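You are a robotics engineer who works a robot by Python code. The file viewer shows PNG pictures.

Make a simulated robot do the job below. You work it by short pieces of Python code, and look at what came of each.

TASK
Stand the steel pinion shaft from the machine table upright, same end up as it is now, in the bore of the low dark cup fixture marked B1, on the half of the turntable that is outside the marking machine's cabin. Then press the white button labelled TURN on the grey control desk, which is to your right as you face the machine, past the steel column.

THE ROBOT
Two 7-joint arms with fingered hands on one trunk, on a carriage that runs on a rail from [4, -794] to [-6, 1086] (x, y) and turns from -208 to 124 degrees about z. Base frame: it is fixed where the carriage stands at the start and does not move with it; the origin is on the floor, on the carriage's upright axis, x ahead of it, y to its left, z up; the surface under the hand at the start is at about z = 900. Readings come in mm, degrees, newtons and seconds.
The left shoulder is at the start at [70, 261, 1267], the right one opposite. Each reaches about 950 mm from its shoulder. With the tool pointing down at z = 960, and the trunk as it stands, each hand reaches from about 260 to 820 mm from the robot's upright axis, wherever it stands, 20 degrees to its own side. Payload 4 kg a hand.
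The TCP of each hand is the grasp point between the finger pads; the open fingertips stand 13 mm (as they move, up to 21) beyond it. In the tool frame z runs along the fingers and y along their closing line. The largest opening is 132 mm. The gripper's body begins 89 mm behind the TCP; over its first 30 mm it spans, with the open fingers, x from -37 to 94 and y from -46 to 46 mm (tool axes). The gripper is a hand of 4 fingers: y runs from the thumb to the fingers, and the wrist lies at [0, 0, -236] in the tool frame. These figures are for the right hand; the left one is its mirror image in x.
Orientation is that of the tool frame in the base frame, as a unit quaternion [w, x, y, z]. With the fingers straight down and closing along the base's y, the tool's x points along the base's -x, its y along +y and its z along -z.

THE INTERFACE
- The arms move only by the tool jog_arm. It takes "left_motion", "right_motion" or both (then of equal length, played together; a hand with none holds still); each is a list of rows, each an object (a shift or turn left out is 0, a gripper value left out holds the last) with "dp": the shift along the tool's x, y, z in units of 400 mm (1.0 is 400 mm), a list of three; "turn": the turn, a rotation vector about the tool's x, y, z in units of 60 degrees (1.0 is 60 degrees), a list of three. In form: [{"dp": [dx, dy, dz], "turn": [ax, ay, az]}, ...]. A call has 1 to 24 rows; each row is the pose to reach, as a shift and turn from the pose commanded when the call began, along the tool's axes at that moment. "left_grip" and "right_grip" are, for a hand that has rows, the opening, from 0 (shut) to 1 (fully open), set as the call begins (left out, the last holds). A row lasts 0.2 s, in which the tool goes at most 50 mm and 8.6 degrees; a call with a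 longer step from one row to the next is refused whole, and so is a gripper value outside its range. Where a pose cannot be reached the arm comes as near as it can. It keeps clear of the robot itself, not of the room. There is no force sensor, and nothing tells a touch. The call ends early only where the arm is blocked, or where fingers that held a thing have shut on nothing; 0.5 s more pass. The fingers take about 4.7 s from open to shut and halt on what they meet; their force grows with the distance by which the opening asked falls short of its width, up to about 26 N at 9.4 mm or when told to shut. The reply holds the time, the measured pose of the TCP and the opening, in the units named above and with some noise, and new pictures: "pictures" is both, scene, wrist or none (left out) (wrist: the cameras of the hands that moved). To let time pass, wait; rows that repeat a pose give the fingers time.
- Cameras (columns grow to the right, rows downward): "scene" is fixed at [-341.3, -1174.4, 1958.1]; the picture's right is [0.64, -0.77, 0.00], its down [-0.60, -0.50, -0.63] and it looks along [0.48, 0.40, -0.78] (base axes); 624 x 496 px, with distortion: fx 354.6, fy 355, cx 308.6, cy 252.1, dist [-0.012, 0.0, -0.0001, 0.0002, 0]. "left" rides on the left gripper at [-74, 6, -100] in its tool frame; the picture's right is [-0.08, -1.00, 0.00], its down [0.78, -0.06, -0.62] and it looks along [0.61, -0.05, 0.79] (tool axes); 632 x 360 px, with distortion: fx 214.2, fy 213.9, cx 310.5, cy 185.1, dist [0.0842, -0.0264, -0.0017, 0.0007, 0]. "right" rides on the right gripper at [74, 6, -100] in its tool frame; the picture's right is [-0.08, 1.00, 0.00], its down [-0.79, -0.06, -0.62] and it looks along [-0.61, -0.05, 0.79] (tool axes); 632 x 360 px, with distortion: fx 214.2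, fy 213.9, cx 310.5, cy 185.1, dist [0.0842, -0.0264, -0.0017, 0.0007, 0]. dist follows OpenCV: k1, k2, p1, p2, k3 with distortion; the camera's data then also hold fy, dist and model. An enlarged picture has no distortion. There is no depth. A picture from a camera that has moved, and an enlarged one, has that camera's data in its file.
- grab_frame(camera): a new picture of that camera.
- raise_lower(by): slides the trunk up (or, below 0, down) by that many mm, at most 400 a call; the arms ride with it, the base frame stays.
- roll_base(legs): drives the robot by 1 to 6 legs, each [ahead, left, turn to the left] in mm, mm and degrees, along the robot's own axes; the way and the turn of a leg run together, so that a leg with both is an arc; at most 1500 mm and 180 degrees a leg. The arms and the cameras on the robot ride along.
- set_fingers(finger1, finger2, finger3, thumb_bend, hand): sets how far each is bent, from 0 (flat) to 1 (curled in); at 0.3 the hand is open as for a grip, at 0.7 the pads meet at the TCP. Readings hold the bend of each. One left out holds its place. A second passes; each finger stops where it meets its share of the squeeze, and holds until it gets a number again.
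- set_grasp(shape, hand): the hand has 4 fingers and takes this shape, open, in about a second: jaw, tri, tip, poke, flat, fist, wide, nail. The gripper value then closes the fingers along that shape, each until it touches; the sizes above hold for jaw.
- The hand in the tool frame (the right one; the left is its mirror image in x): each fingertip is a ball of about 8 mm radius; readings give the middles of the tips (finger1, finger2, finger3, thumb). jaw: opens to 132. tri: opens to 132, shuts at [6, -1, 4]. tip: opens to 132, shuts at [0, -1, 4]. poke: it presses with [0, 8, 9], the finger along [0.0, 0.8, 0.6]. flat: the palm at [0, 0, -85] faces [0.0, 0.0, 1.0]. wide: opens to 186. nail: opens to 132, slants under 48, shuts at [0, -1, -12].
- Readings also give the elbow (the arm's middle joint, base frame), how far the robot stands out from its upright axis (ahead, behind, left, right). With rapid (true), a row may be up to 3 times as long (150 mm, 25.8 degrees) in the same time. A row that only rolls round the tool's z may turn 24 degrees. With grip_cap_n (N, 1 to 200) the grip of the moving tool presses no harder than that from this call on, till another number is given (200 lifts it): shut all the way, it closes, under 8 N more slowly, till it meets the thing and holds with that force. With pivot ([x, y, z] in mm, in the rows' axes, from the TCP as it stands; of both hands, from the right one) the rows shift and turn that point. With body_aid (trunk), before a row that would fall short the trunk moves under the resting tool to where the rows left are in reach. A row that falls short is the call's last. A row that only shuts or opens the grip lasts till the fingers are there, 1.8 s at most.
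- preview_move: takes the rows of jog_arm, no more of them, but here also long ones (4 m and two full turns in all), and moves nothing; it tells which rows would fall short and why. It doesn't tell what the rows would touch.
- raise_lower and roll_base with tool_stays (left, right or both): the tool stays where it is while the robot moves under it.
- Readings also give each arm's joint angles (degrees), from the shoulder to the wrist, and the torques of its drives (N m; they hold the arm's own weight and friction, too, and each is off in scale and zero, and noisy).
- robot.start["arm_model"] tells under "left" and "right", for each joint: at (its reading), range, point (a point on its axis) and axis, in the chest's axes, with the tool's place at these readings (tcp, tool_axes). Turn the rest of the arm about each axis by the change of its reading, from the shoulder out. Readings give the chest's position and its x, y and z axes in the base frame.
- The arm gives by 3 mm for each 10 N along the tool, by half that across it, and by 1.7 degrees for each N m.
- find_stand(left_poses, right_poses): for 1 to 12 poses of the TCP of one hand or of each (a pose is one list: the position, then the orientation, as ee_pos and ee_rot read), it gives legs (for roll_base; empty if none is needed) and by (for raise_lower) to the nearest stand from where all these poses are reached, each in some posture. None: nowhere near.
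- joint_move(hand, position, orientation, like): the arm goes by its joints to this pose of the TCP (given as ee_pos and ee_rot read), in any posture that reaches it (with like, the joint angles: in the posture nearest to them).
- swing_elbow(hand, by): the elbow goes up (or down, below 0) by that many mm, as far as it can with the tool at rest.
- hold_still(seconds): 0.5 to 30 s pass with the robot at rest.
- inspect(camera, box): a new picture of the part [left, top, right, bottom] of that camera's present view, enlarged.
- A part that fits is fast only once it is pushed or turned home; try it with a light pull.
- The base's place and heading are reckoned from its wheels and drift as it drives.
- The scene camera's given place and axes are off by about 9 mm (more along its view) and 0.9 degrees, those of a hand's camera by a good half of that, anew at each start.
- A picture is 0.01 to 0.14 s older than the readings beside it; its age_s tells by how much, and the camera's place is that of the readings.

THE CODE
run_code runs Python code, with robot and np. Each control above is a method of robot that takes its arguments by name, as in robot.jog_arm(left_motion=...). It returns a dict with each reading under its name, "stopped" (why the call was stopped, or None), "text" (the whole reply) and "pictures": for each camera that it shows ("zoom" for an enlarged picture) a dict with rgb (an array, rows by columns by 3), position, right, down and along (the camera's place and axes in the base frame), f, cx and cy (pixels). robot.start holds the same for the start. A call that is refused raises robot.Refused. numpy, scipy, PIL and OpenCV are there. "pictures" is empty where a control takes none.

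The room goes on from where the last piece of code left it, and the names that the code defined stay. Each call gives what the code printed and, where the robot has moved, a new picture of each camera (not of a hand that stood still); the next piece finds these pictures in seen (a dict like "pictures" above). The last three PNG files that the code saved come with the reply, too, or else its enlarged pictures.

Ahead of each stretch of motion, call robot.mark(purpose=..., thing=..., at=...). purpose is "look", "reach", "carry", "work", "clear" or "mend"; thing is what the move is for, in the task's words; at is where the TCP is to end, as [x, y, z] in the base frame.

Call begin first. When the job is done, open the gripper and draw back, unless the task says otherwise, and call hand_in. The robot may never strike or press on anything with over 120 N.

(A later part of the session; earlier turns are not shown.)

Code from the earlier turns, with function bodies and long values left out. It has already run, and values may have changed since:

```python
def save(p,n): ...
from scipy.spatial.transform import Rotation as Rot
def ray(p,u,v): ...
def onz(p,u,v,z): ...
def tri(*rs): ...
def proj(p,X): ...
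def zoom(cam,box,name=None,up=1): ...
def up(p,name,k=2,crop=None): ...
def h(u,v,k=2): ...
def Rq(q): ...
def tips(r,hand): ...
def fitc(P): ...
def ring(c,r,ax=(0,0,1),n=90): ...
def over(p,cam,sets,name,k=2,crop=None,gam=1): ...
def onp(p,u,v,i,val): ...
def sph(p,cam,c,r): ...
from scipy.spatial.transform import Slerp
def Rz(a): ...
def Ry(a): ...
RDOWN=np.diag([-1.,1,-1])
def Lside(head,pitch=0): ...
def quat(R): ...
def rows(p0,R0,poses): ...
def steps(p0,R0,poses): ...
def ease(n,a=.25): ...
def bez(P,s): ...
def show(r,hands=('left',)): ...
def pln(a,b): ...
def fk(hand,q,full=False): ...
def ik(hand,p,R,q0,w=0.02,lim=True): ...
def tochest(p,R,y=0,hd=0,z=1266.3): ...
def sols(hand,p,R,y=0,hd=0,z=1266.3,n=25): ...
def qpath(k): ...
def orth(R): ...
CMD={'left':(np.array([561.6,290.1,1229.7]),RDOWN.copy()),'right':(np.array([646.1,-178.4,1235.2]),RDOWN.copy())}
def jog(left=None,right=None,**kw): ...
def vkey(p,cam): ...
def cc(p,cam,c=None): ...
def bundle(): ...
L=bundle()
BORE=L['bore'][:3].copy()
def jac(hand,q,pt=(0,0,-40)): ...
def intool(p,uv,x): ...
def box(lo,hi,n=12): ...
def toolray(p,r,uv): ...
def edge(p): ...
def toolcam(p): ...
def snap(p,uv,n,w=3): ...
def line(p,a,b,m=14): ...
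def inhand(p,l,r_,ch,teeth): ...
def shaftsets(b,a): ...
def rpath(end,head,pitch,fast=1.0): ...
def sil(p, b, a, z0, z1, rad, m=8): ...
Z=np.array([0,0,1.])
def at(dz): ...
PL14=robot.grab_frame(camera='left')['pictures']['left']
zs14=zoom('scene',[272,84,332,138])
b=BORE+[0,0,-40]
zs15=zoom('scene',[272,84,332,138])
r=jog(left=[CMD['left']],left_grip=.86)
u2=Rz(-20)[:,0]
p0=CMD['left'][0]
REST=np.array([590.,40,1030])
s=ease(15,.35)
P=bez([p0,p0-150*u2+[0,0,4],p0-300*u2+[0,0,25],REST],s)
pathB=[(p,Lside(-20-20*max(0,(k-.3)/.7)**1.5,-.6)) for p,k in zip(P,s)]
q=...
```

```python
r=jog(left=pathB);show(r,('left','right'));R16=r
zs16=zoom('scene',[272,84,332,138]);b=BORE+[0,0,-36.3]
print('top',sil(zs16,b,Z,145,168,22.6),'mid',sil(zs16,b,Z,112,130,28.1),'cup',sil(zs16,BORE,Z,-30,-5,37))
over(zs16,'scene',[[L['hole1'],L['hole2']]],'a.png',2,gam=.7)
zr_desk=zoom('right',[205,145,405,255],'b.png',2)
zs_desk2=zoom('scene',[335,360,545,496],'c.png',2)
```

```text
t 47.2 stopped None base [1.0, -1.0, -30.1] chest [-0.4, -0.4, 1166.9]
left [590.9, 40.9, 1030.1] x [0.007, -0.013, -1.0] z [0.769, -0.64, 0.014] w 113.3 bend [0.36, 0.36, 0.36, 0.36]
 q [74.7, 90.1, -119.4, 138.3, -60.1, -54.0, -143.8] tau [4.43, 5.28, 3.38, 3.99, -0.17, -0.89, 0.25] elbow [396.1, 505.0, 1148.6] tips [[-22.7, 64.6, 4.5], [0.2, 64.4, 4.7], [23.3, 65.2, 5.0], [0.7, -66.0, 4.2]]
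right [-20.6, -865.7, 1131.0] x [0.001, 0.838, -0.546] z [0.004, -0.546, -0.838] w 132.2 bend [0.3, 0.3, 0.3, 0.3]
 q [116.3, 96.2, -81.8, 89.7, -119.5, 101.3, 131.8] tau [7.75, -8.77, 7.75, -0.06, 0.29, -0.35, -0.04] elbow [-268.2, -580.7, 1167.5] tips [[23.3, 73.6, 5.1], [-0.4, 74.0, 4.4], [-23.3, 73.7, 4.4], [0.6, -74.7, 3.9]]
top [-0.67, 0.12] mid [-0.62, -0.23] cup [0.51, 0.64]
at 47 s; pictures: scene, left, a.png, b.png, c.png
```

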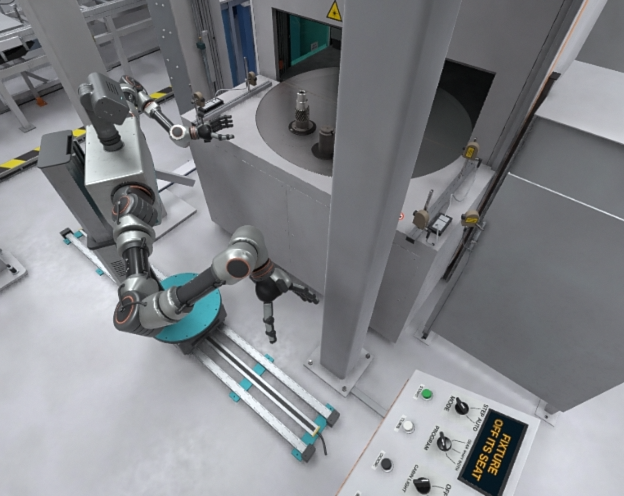

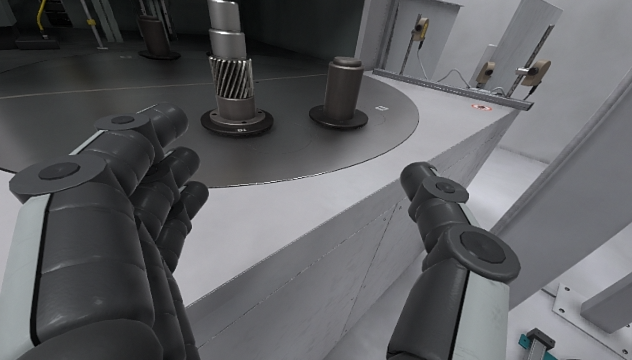

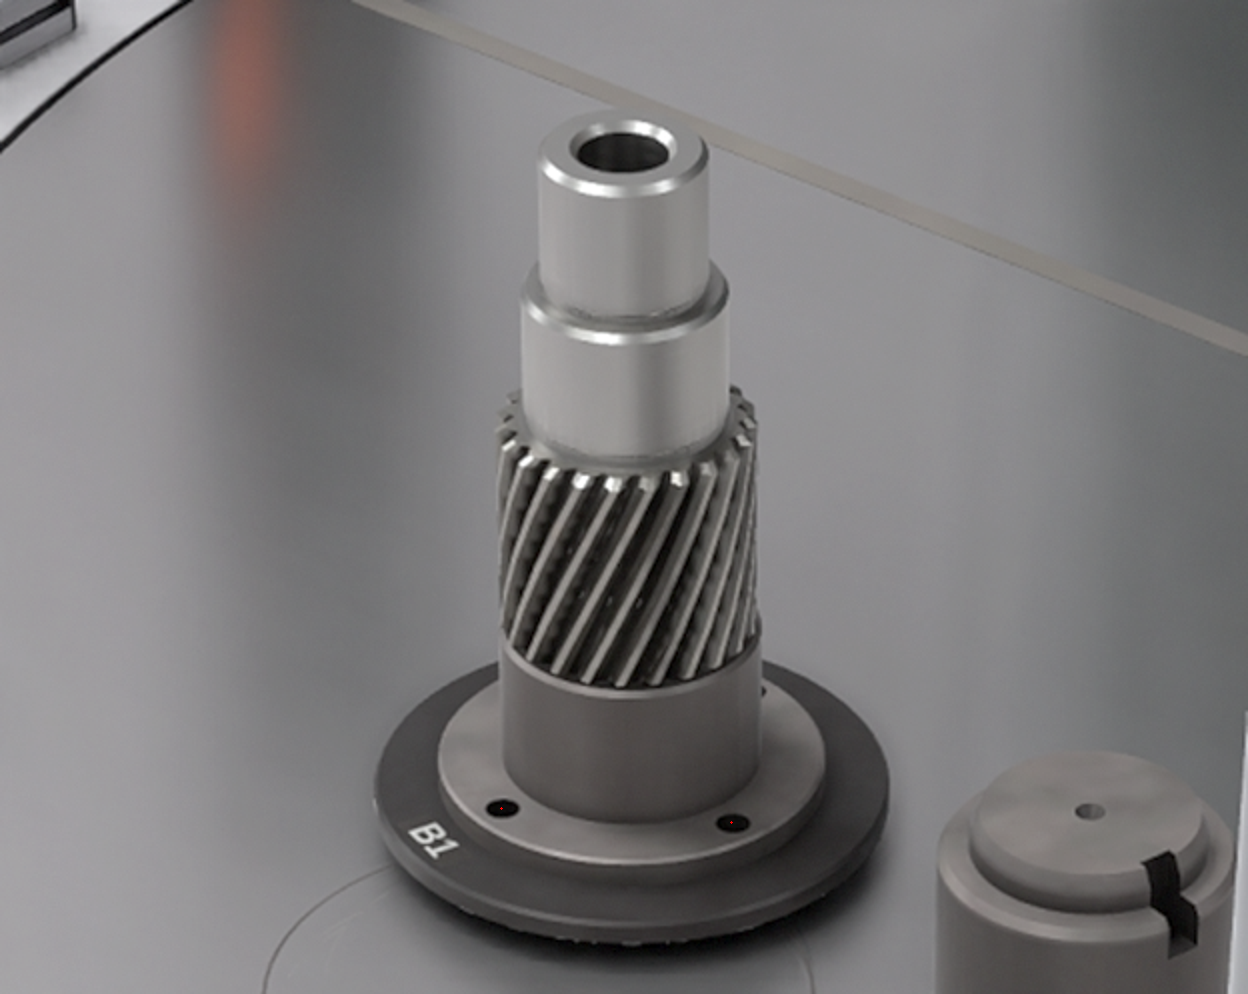

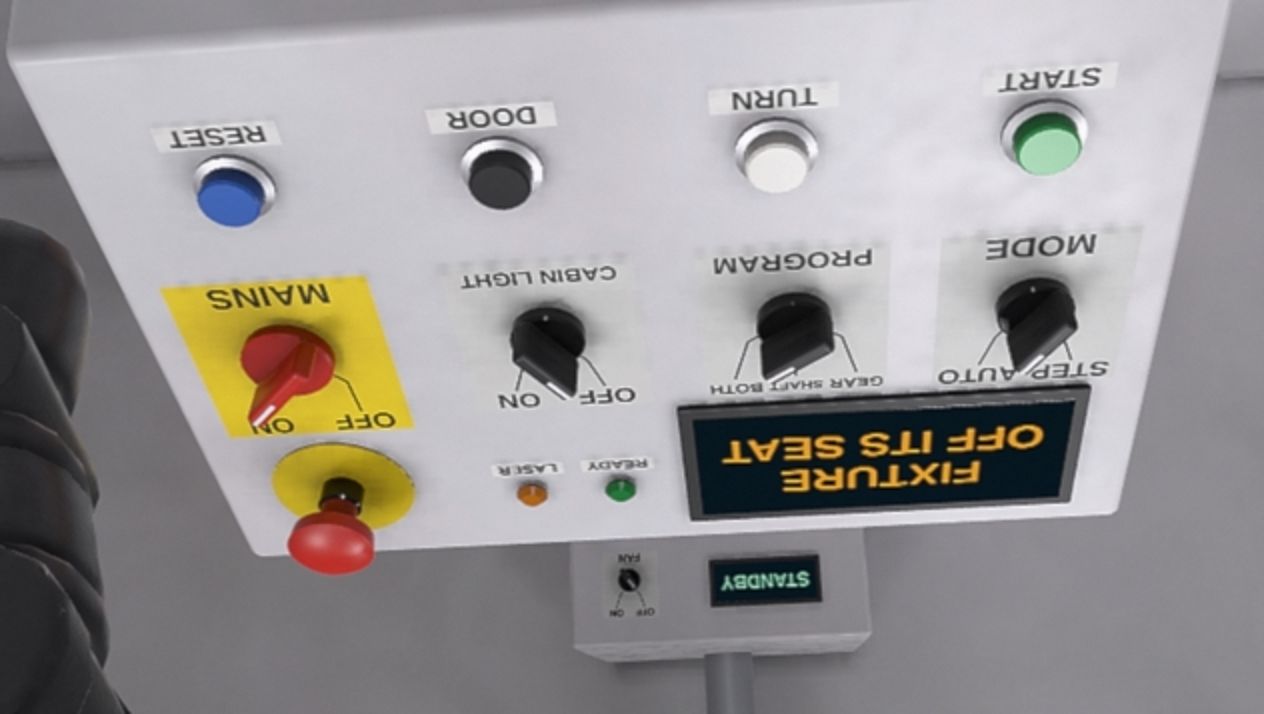

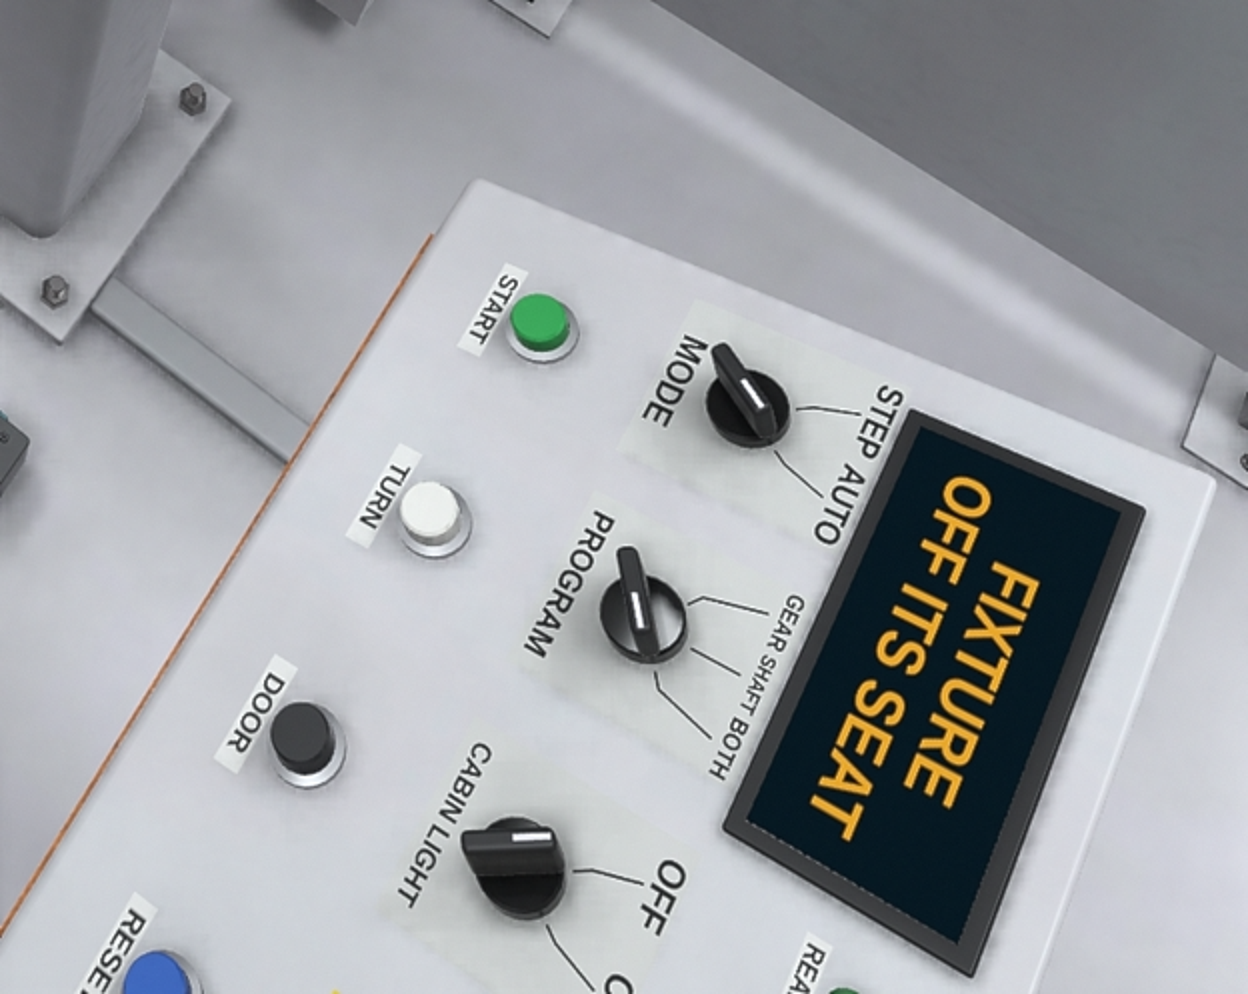

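```python
qs=cc(zs_desk2,'scene');qr=cc(zr_desk,'right');D={}
for n,a,b_ in[('TURN',(428,508),(776.5,167)),('START',(538,318.5),(1047,149.5)),('DOOR',(300,731.5),(499.5,184.5)),('TURNring',(434,522),(776,152)),('corner',(1216,480),(1117,513)),('scr1',(1145,510),(1071,501)),('scr2',(974,976),(692,520)),('scr3',(724,827),(677,407))]:
    D[n],e=tri(ray(qs,*h(*a)),ray(qr,*h(*b_)));print(n,D[n],np.round(e,1))
nd=np.cross(D['scr1']-D['scr2'],D['scr3']-D['scr2']);nd/=np.linalg.norm(nd);print(nd.round(3).tolist())
nd2=np.cross(D['START']-D['DOOR'],D['TURNring']-D['corner']);nd2/=np.linalg.norm(nd2);print(nd2.round(3).tolist(),'proud',(D['TURN']-D['TURNring'])@nd2)
zoom('left',[190,60,280,140],'a.png',2);
```

```text
TURN [   -0.8 -1236.3   964.7] [1. 1.]
START [  103.3 -1236.1   964.6] [0.7 0.7]
DOOR [ -109.8 -1237.2   964.3] [1.4 1.4]
TURNring [   -0.8 -1241.8   955.9] [1.4 1.4]
corner [  168.8 -1468.1  1072.4] [1.2 1.2]
scr1 [  142.5 -1451.2  1067.5] [1.3 1.3]
scr2 [  -49.6 -1453.1  1067.6] [1.1 1.1]
scr3 [  -50.4 -1375.1  1025.9] [0.7 0.7]
[-0.004, 0.472, 0.882]
[-0.004, 0.456, 0.89] proud 10.335439569091964
at 47 s; pictures: a.png
```

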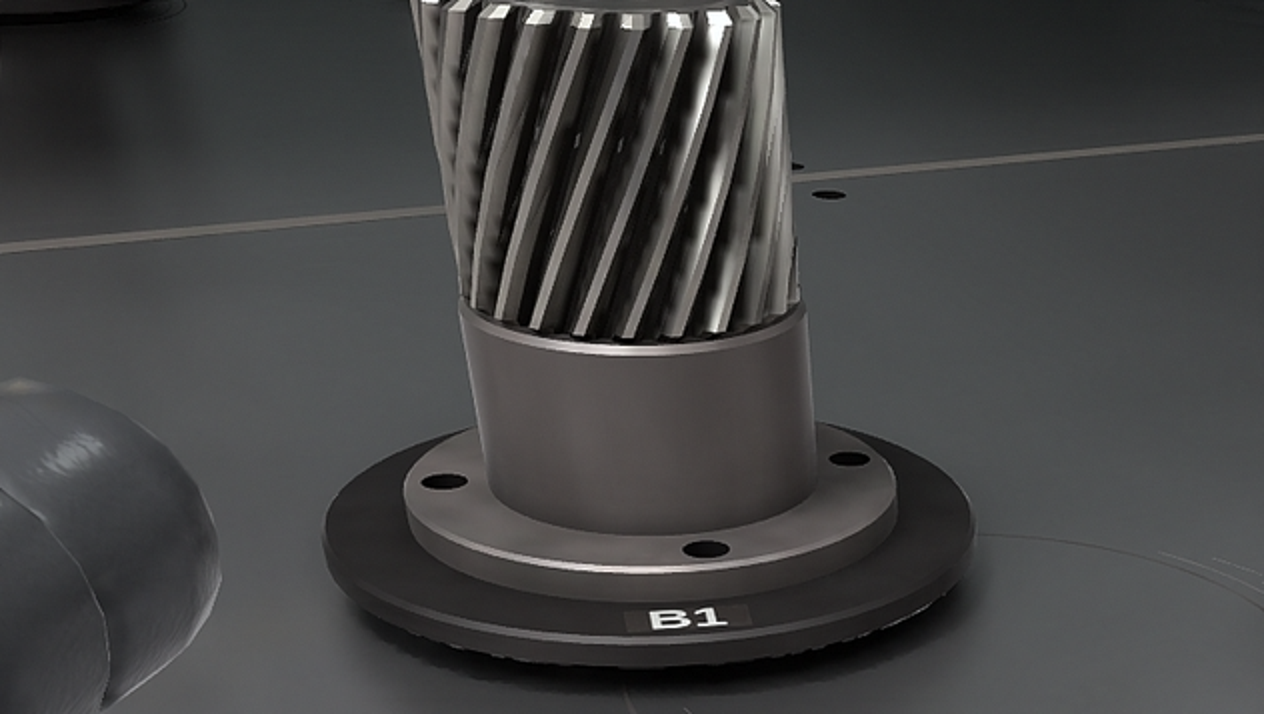

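```python
ND=np.array([0,.47,.883]);ND/=np.linalg.norm(ND)
robot.mark(purpose='reach',thing='white button labelled TURN',at=(D['TURN']+25*ND).tolist())
r=robot.roll_base(legs=[[146.5,-250.3,0]]);show(r,('left','right'));R17=r
zr17=zoom('right',[180,90,440,270],'a.png',2)
r=robot.set_grasp(shape='poke',hand='right');show(r,('right',));R18=r
print(robot.preview_move(right_motion=[{'dp':[0,0,0]}])['text']);print(tips(r,'right'))
zs18=zoom('scene',[300,350,460,480],'b.png',2)
```

```text
t 49.8 stopped None base [1.0, -289.2, -30.1] chest [1.6, -289.8, 1167.9]
left [591.7, -249.2, 1028.8] x [0.007, -0.013, -1.0] z [0.769, -0.64, 0.014] w 113.3 bend [0.36, 0.36, 0.36, 0.36]
 q [74.7, 90.1, -119.4, 138.2, -60.2, -53.9, -143.7] tau [4.6, 5.33, 3.4, 4.33, -0.15, -0.89, 0.26] elbow [396.1, 210.0, 1143.7] tips [[-22.7, 64.6, 4.5], [0.2, 64.4, 4.7], [23.3, 65.2, 5.0], [0.7, -66.0, 4.2]]
right [-18.3, -1154.3, 1131.0] x [0.001, 0.838, -0.546] z [0.004, -0.546, -0.838] w 132.2 bend [0.3, 0.3, 0.3, 0.3]
 q [116.3, 96.2, -81.8, 89.7, -119.5, 101.3, 131.8] tau [7.81, -8.39, 7.68, 0.23, 0.32, -0.4, -0.03] elbow [-264.6, -870.6, 1170.1] tips [[23.3, 73.6, 5.1], [-0.4, 74.0, 4.4], [-23.3, 73.7, 4.4], [0.6, -74.7, 3.9]]
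t 51.4 stopped None base [1.0, -289.3, -30.1] chest [1.0, -289.3, 1168.4]
right [-18.2, -1155.9, 1131.1] x [0.001, 0.838, -0.546] z [0.004, -0.546, -0.838] w 0.0 bend [0.81, 0.79, 0.81, 0.92]
 q [116.3, 96.2, -81.8, 89.7, -119.5, 101.3, 131.8] tau [7.95, -7.99, 7.53, -0.05, 0.32, -0.43, -0.03] elbow [-264.6, -870.6, 1170.1] tips [[22.6, 8.1, -29.2], [0.2, 13.0, -29.5], [-22.2, 7.7, -28.4], [-0.1, 3.2, 1.7]]
every row is in reach
right fingertips at the last pose, as now bent (base frame): [[-6.0, -1120.0, 1143.0], [-1.0, -1139.0, 1156.0], [-6.0, -1159.0, 1167.0], [-11.0, -1157.0, 1129.0]]
[[  -10.2 -1121.   1143.3]
 [   -5.3 -1139.6  1155.8]
 [  -10.6 -1159.   1167. ]
 [  -15.  -1156.9  1129.7]]
at 51 s; pictures: scene, right, left, a.png, b.png
```

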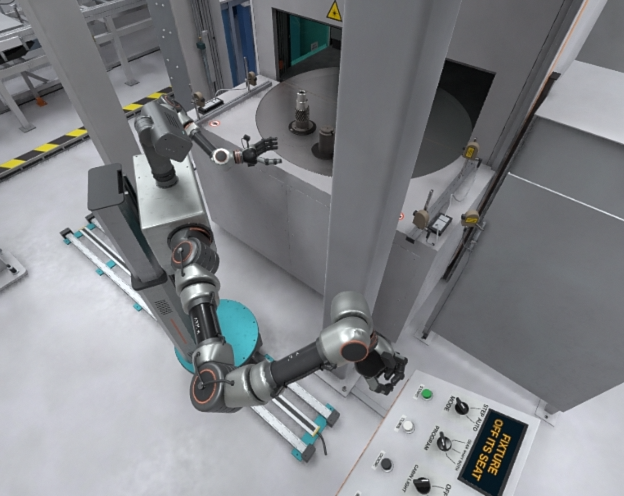

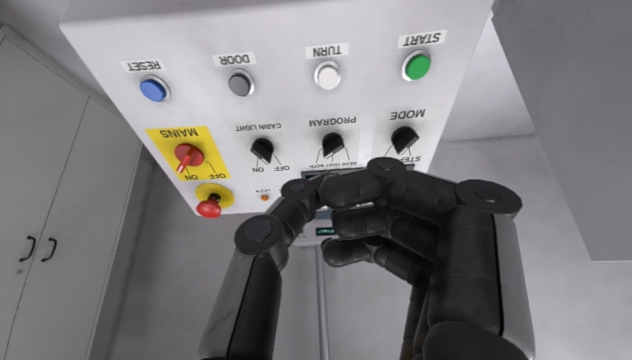

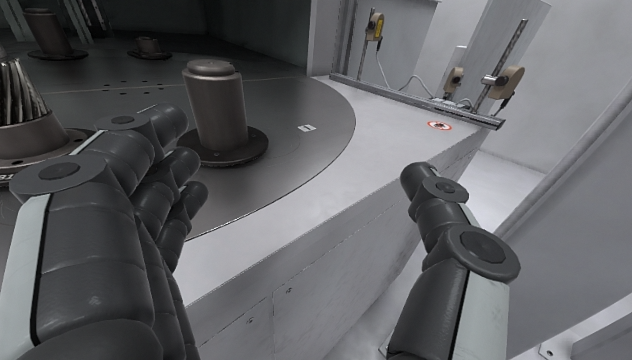

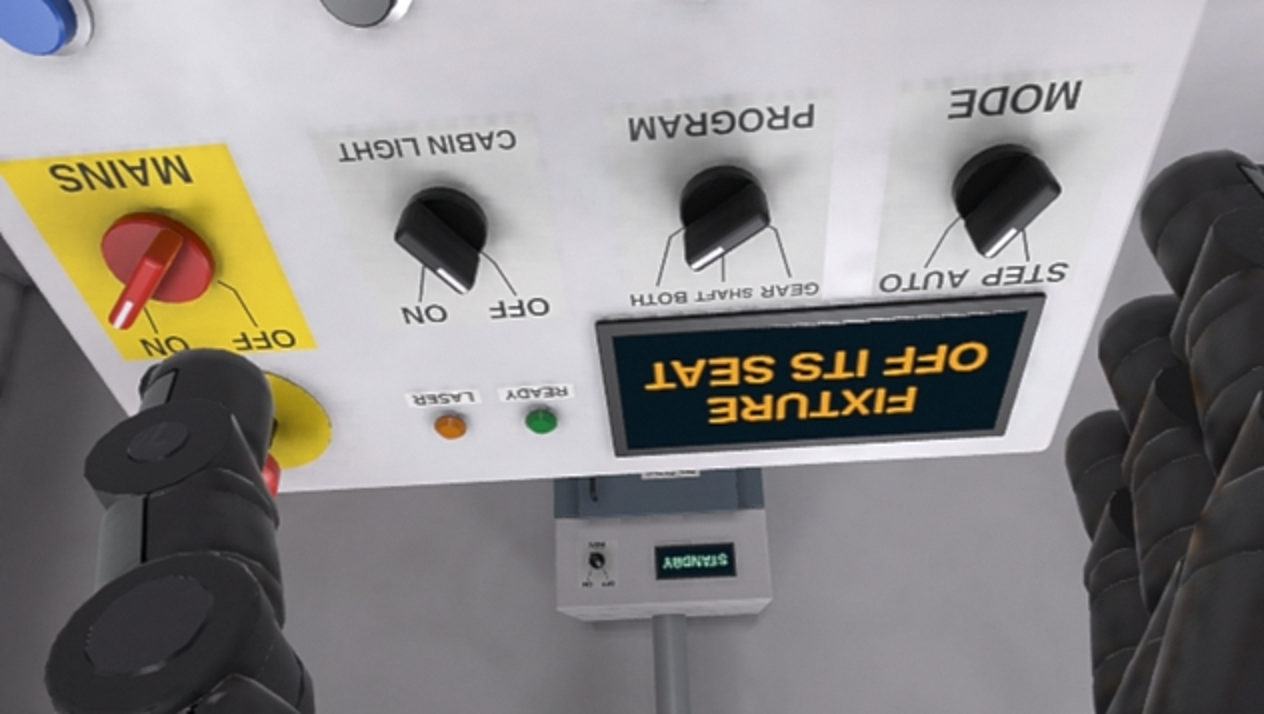

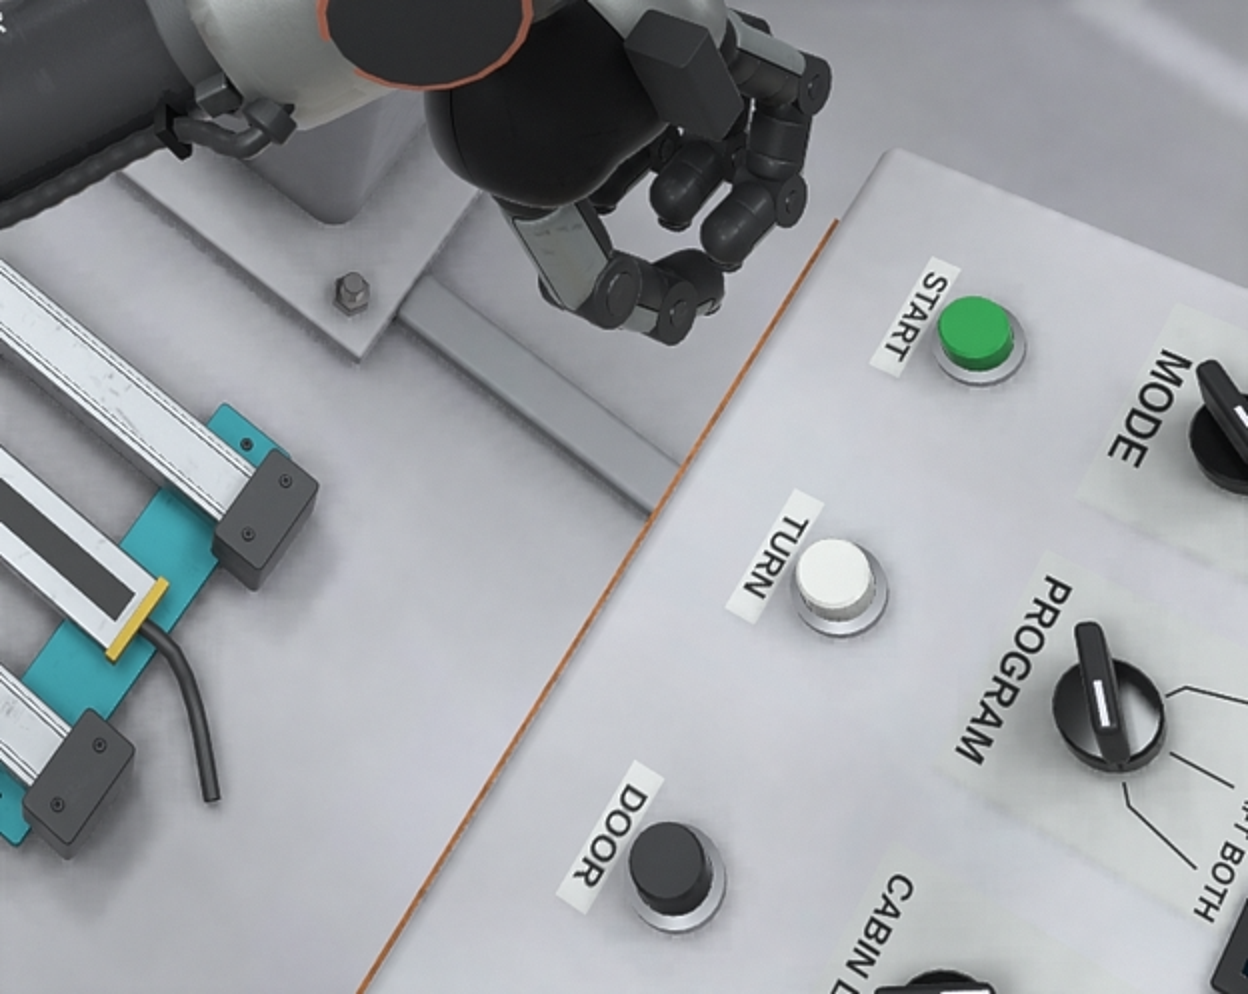

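```python
zr18=zoom('right',[295,45,360,100]);g=zr18['rgb'].astype(int)
q18=cc(zr18,'right');uv0=proj(q18,D['TURN'])[0]
over(zr18,'right',[ring(D['TURN'],12,ax=ND,n=40),ring(D['TURNring'],16,ax=ND,n=40)],'a.png',2)
CMD['right']=(np.array([-14.4,-1155.3,1130.6]),Rz(-90)@Ry(-33)@RDOWN)
RB=Rz(-90)@Ry(-28)@RDOWN@Rot.from_euler('x',15,degrees=True).as_matrix()
print((RB@[0,np.sin(np.radians(15)),np.cos(np.radians(15))]).round(3).tolist())
TT=np.array([0,3.2,1.7])
def bp(d): return (D['TURN']+(8+d)*ND-RB@TT+[3,0,0],RB)
s=ease(7,.35);P=bez([CMD['right'][0],bp(90)[0],bp(14)[0]],s);sl=Slerp([0,1],Rot.from_matrix([CMD['right'][1],RB]))
pathP=[(p,sl(min(k,1)).as_matrix()) for p,k in zip(P,s)]+[bp(d) for d in(7,1,-3,-6,-8)]
print(steps(*CMD['right'],pathP).T);print(robot.preview_move(right_motion=rows(*CMD['right'],pathP))['text'])
```

```text
[0.0, -0.469, -0.883]
[[ 7.2 21.7 33.9 35.4 33.9 21.6  7.2  7.   6.   4.   3.   2. ]
 [ 0.7  2.1  3.3  3.5  3.3  2.1  0.7  0.   0.   0.   0.   0. ]]
every row is in reach
right fingertips at the last pose, as now bent (base frame): [[16.0, -1203.0, 980.0], [21.0, -1223.0, 989.0], [15.0, -1244.0, 1001.0], [3.0, -1237.0, 964.0]]
at 51 s; pictures: scene, a.png
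```

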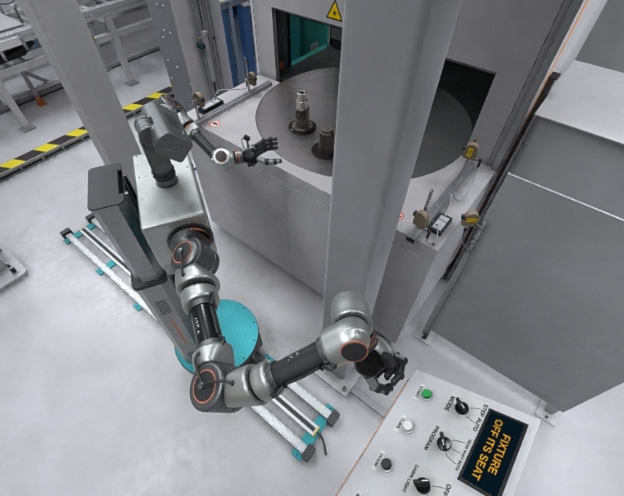

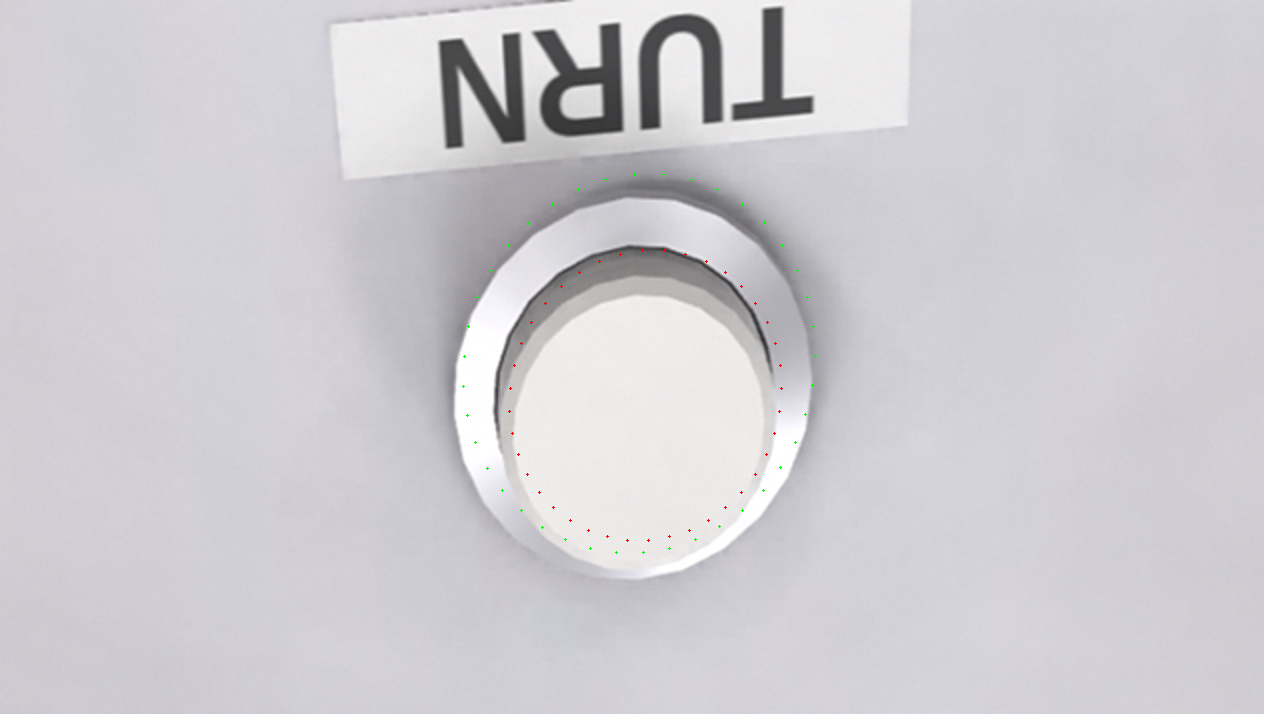

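```python
BTN=D['TURN']+[-.4,-2.6,0]
def bp(d): return (BTN+(8+d)*ND-RB@TT+[2.5,0,0],RB)
P=bez([CMD['right'][0],bp(90)[0],bp(14)[0]],s)
pathP=[(p,sl(min(k,1)).as_matrix()) for p,k in zip(P,s)]+[bp(d) for d in(7,1,-3,-6,-8)]
robot.mark(purpose='work',thing='white button labelled TURN',at=bp(-8)[0].tolist())
r=jog(right=pathP);show(r,('right',));R19=r;print(CMD['right'][0],(tips(r,'right')[3]-BTN),(tips(r,'right')[3]-BTN)@ND)
zs19=zoom('scene',[365,385,455,465],'a.png',2)
zr19=zoom('right',[255,130,375,215],'b.png',2)
```

```text
t 54.0 stopped None base [1.0, -289.3, -30.1] chest [1.6, -288.2, 1167.3]
right [-4.6, -1233.9, 972.3] x [0.005, 0.881, -0.474] z [-0.256, -0.457, -0.852] w 0.0 bend [0.81, 0.8, 0.81, 0.34]
 q [97.9, 83.8, -92.8, 67.2, -121.1, 85.3, 137.3] tau [9.11, -2.42, 5.07, -0.92, 0.66, -0.8, -0.07] elbow [-191.2, -901.9, 1175.1] tips [[23.0, 11.7, -33.0], [0.4, 11.3, -33.2], [-23.4, 11.5, -32.4], [0.0, -0.3, 4.8]]
[   -1.3 -1237.7   966.9] [-4.9  2.8  3.6] 4.521705269757775
at 55 s; pictures: scene, right, left, a.png, b.png
```

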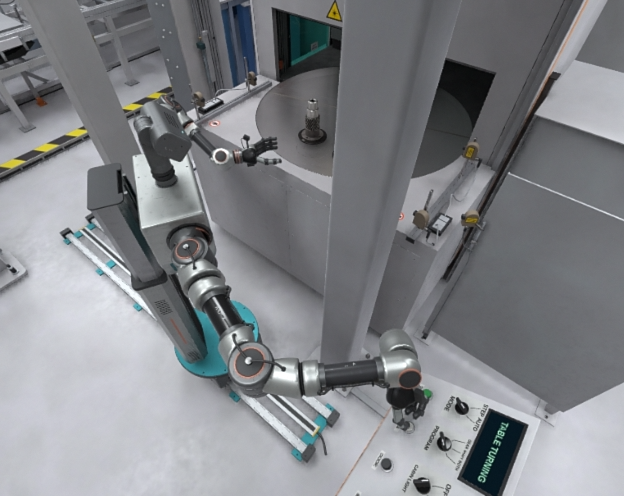

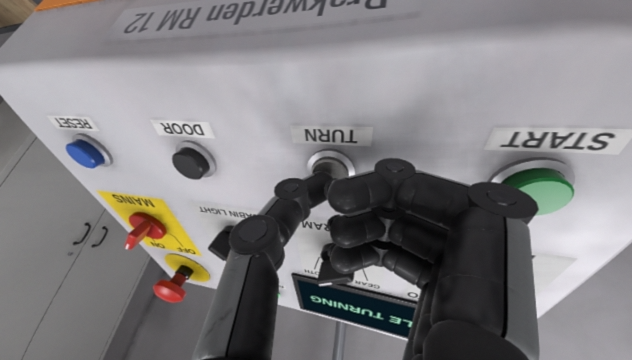

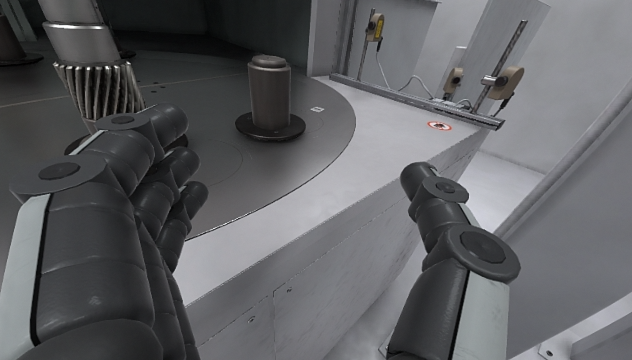

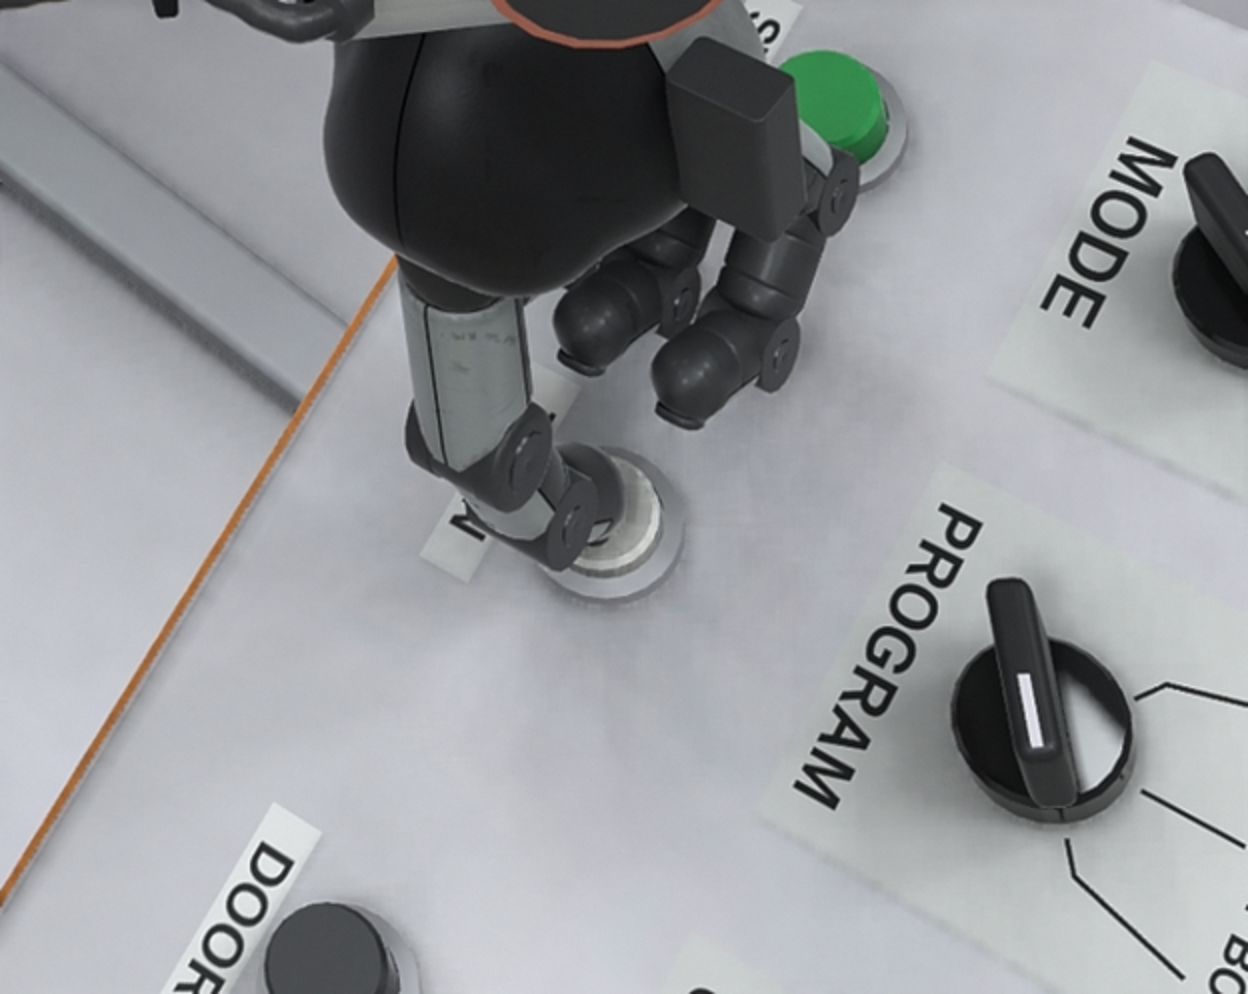

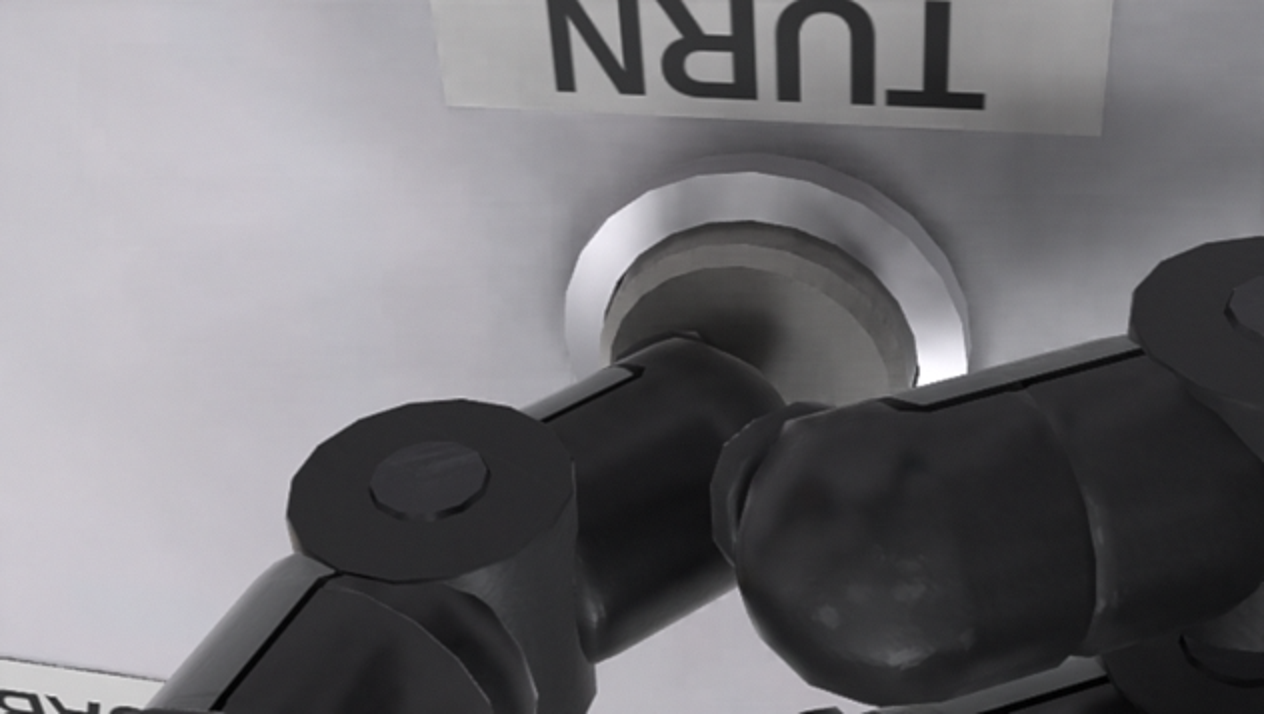

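```python
END=np.array([0.,-1110,1130])
robot.mark(purpose='clear',thing='white button labelled TURN',at=END.tolist())
P=bez([CMD['right'][0],bp(110)[0],END],ease(7,.3))
r=jog(right=[(p,RB) for p in P]);show(r,('right',))
r=robot.set_grasp(shape='jaw',hand='right');show(r,('right',))
zoom('left',[60,0,400,200],'a.png',2);zoom('scene',[335,360,545,496],'b.png');
```

```text
t 57.6 stopped None base [1.0, -289.3, -30.1] chest [1.7, -290.5, 1169.9]
right [-1.1, -1124.5, 1118.5] x [0.005, 0.882, -0.471] z [-0.256, -0.454, -0.853] w 0.0 bend [0.81, 0.8, 0.81, 0.34]
 q [117.0, 88.0, -87.5, 89.8, -124.3, 115.4, 139.3] tau [9.55, -8.24, 8.17, -0.52, 0.32, -0.19, -0.02] elbow [-223.1, -892.2, 1187.5] tips [[23.0, 11.7, -33.0], [0.4, 11.3, -33.2], [-23.4, 11.5, -32.4], [0.0, -0.3, 4.8]]
t 58.5 stopped None base [1.0, -289.3, -30.1] chest [1.7, -290.4, 1169.9]
right [-1.2, -1124.4, 1118.2] x [0.005, 0.882, -0.471] z [-0.256, -0.454, -0.853] w 129.1 bend [0.33, 0.33, 0.33, 0.3]
 q [116.9, 88.1, -87.5, 89.8, -124.3, 115.4, 139.3] tau [10.55, -7.55, 7.74, -0.4, 0.21, -0.07, -0.04] elbow [-223.1, -892.2, 1187.5] tips [[23.1, 68.8, 5.2], [0.0, 69.4, 5.2], [-23.4, 69.2, 7.0], [-0.2, -70.9, 5.4]]
at 58 s; pictures: scene, right, left, a.png, b.png
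```

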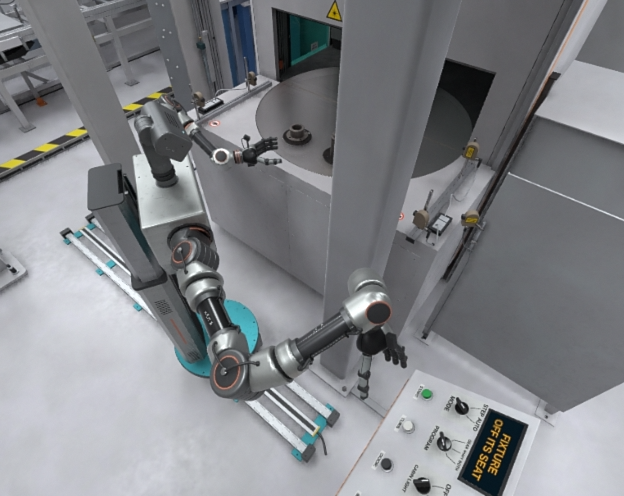

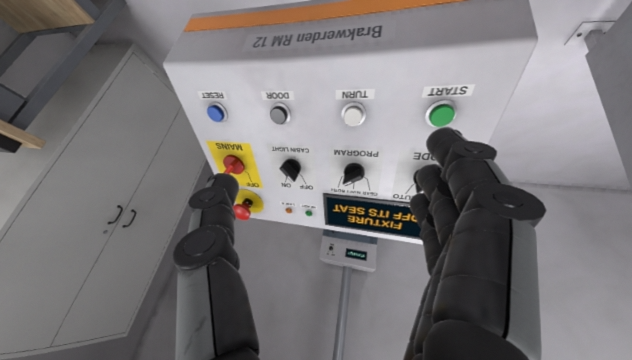

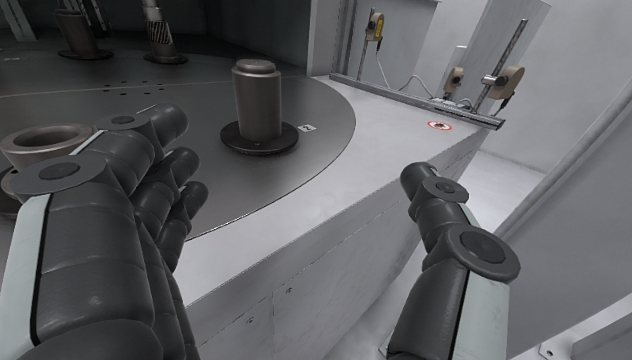

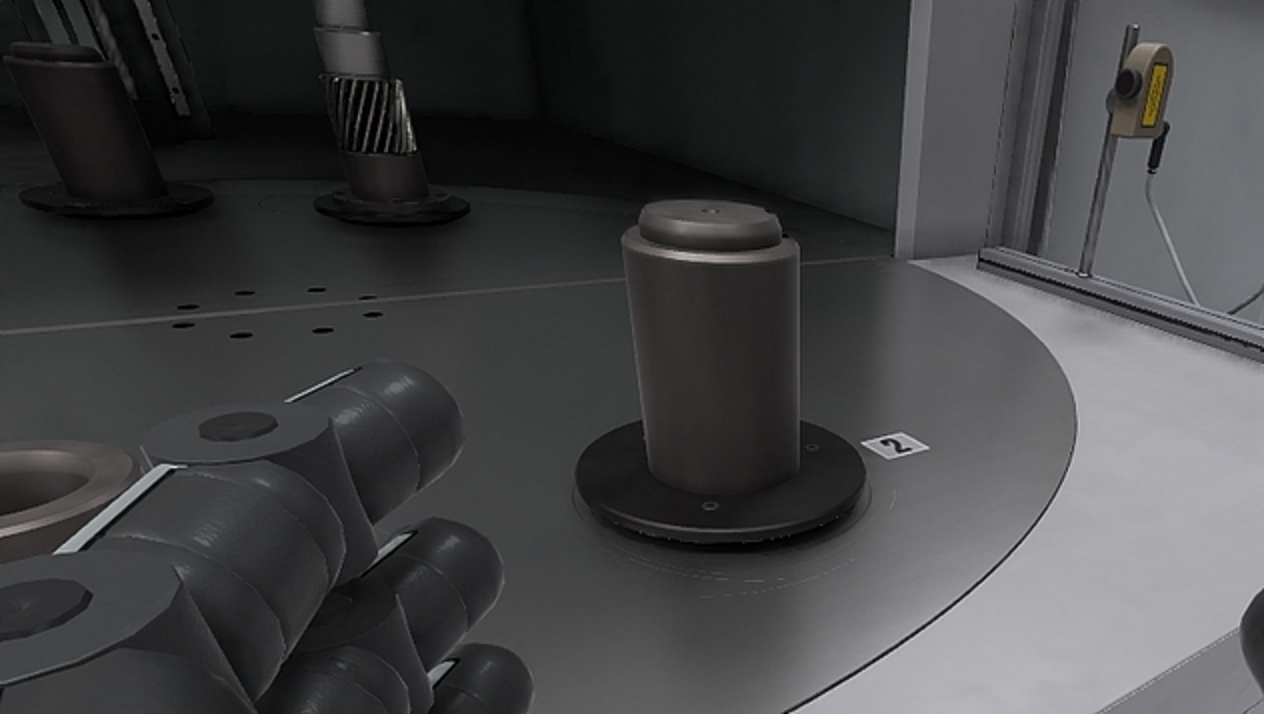

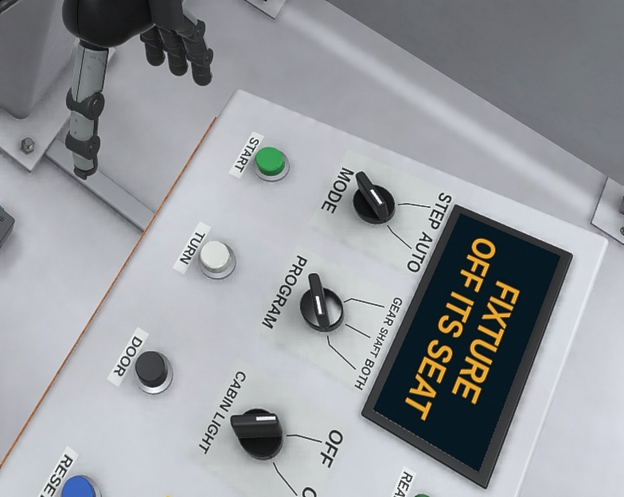

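```python
z=zoom('left',[120,0,210,72]);c=np.array([1298.,-246,0]);b2=np.r_[2*c[:2]-BORE[:2],BORE[2]-36.3]
over(z,'left',shaftsets(b2,Z)[1:],'a.png',2,gam=.6)
```

```text
at 58 s; pictures: a.png
```

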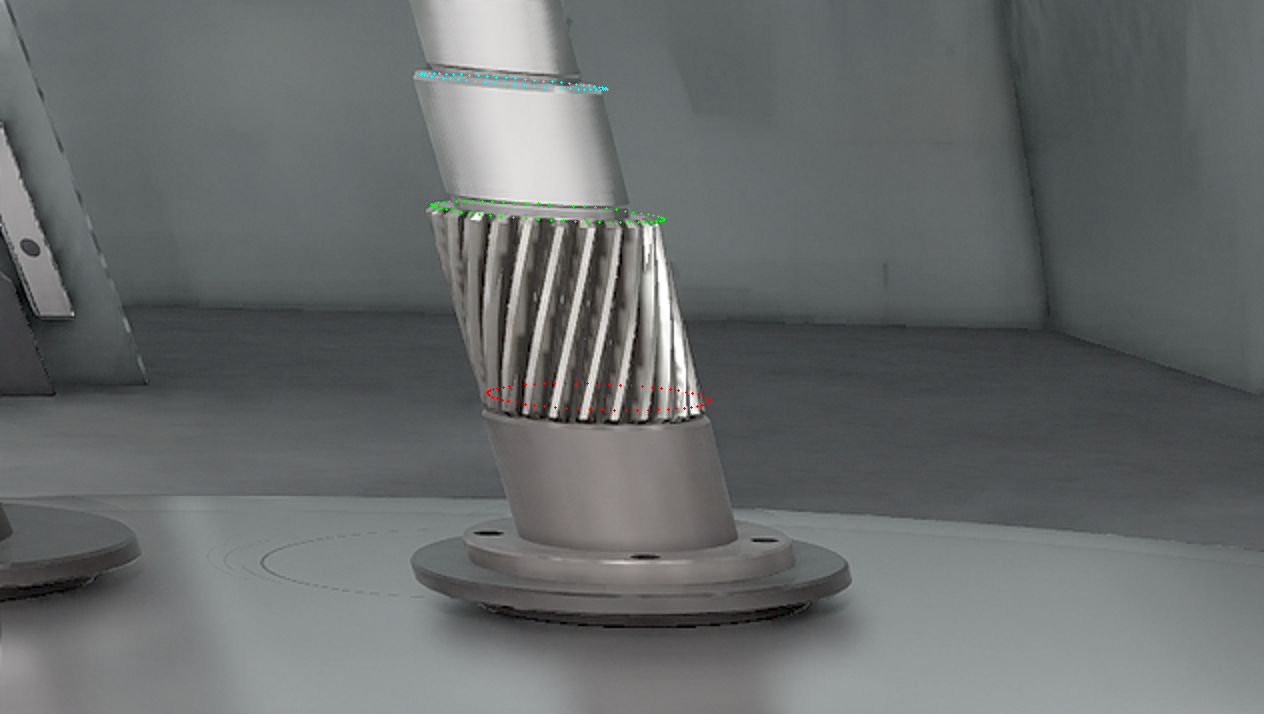

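Request:
hand_in()

```text
Handed in.
```

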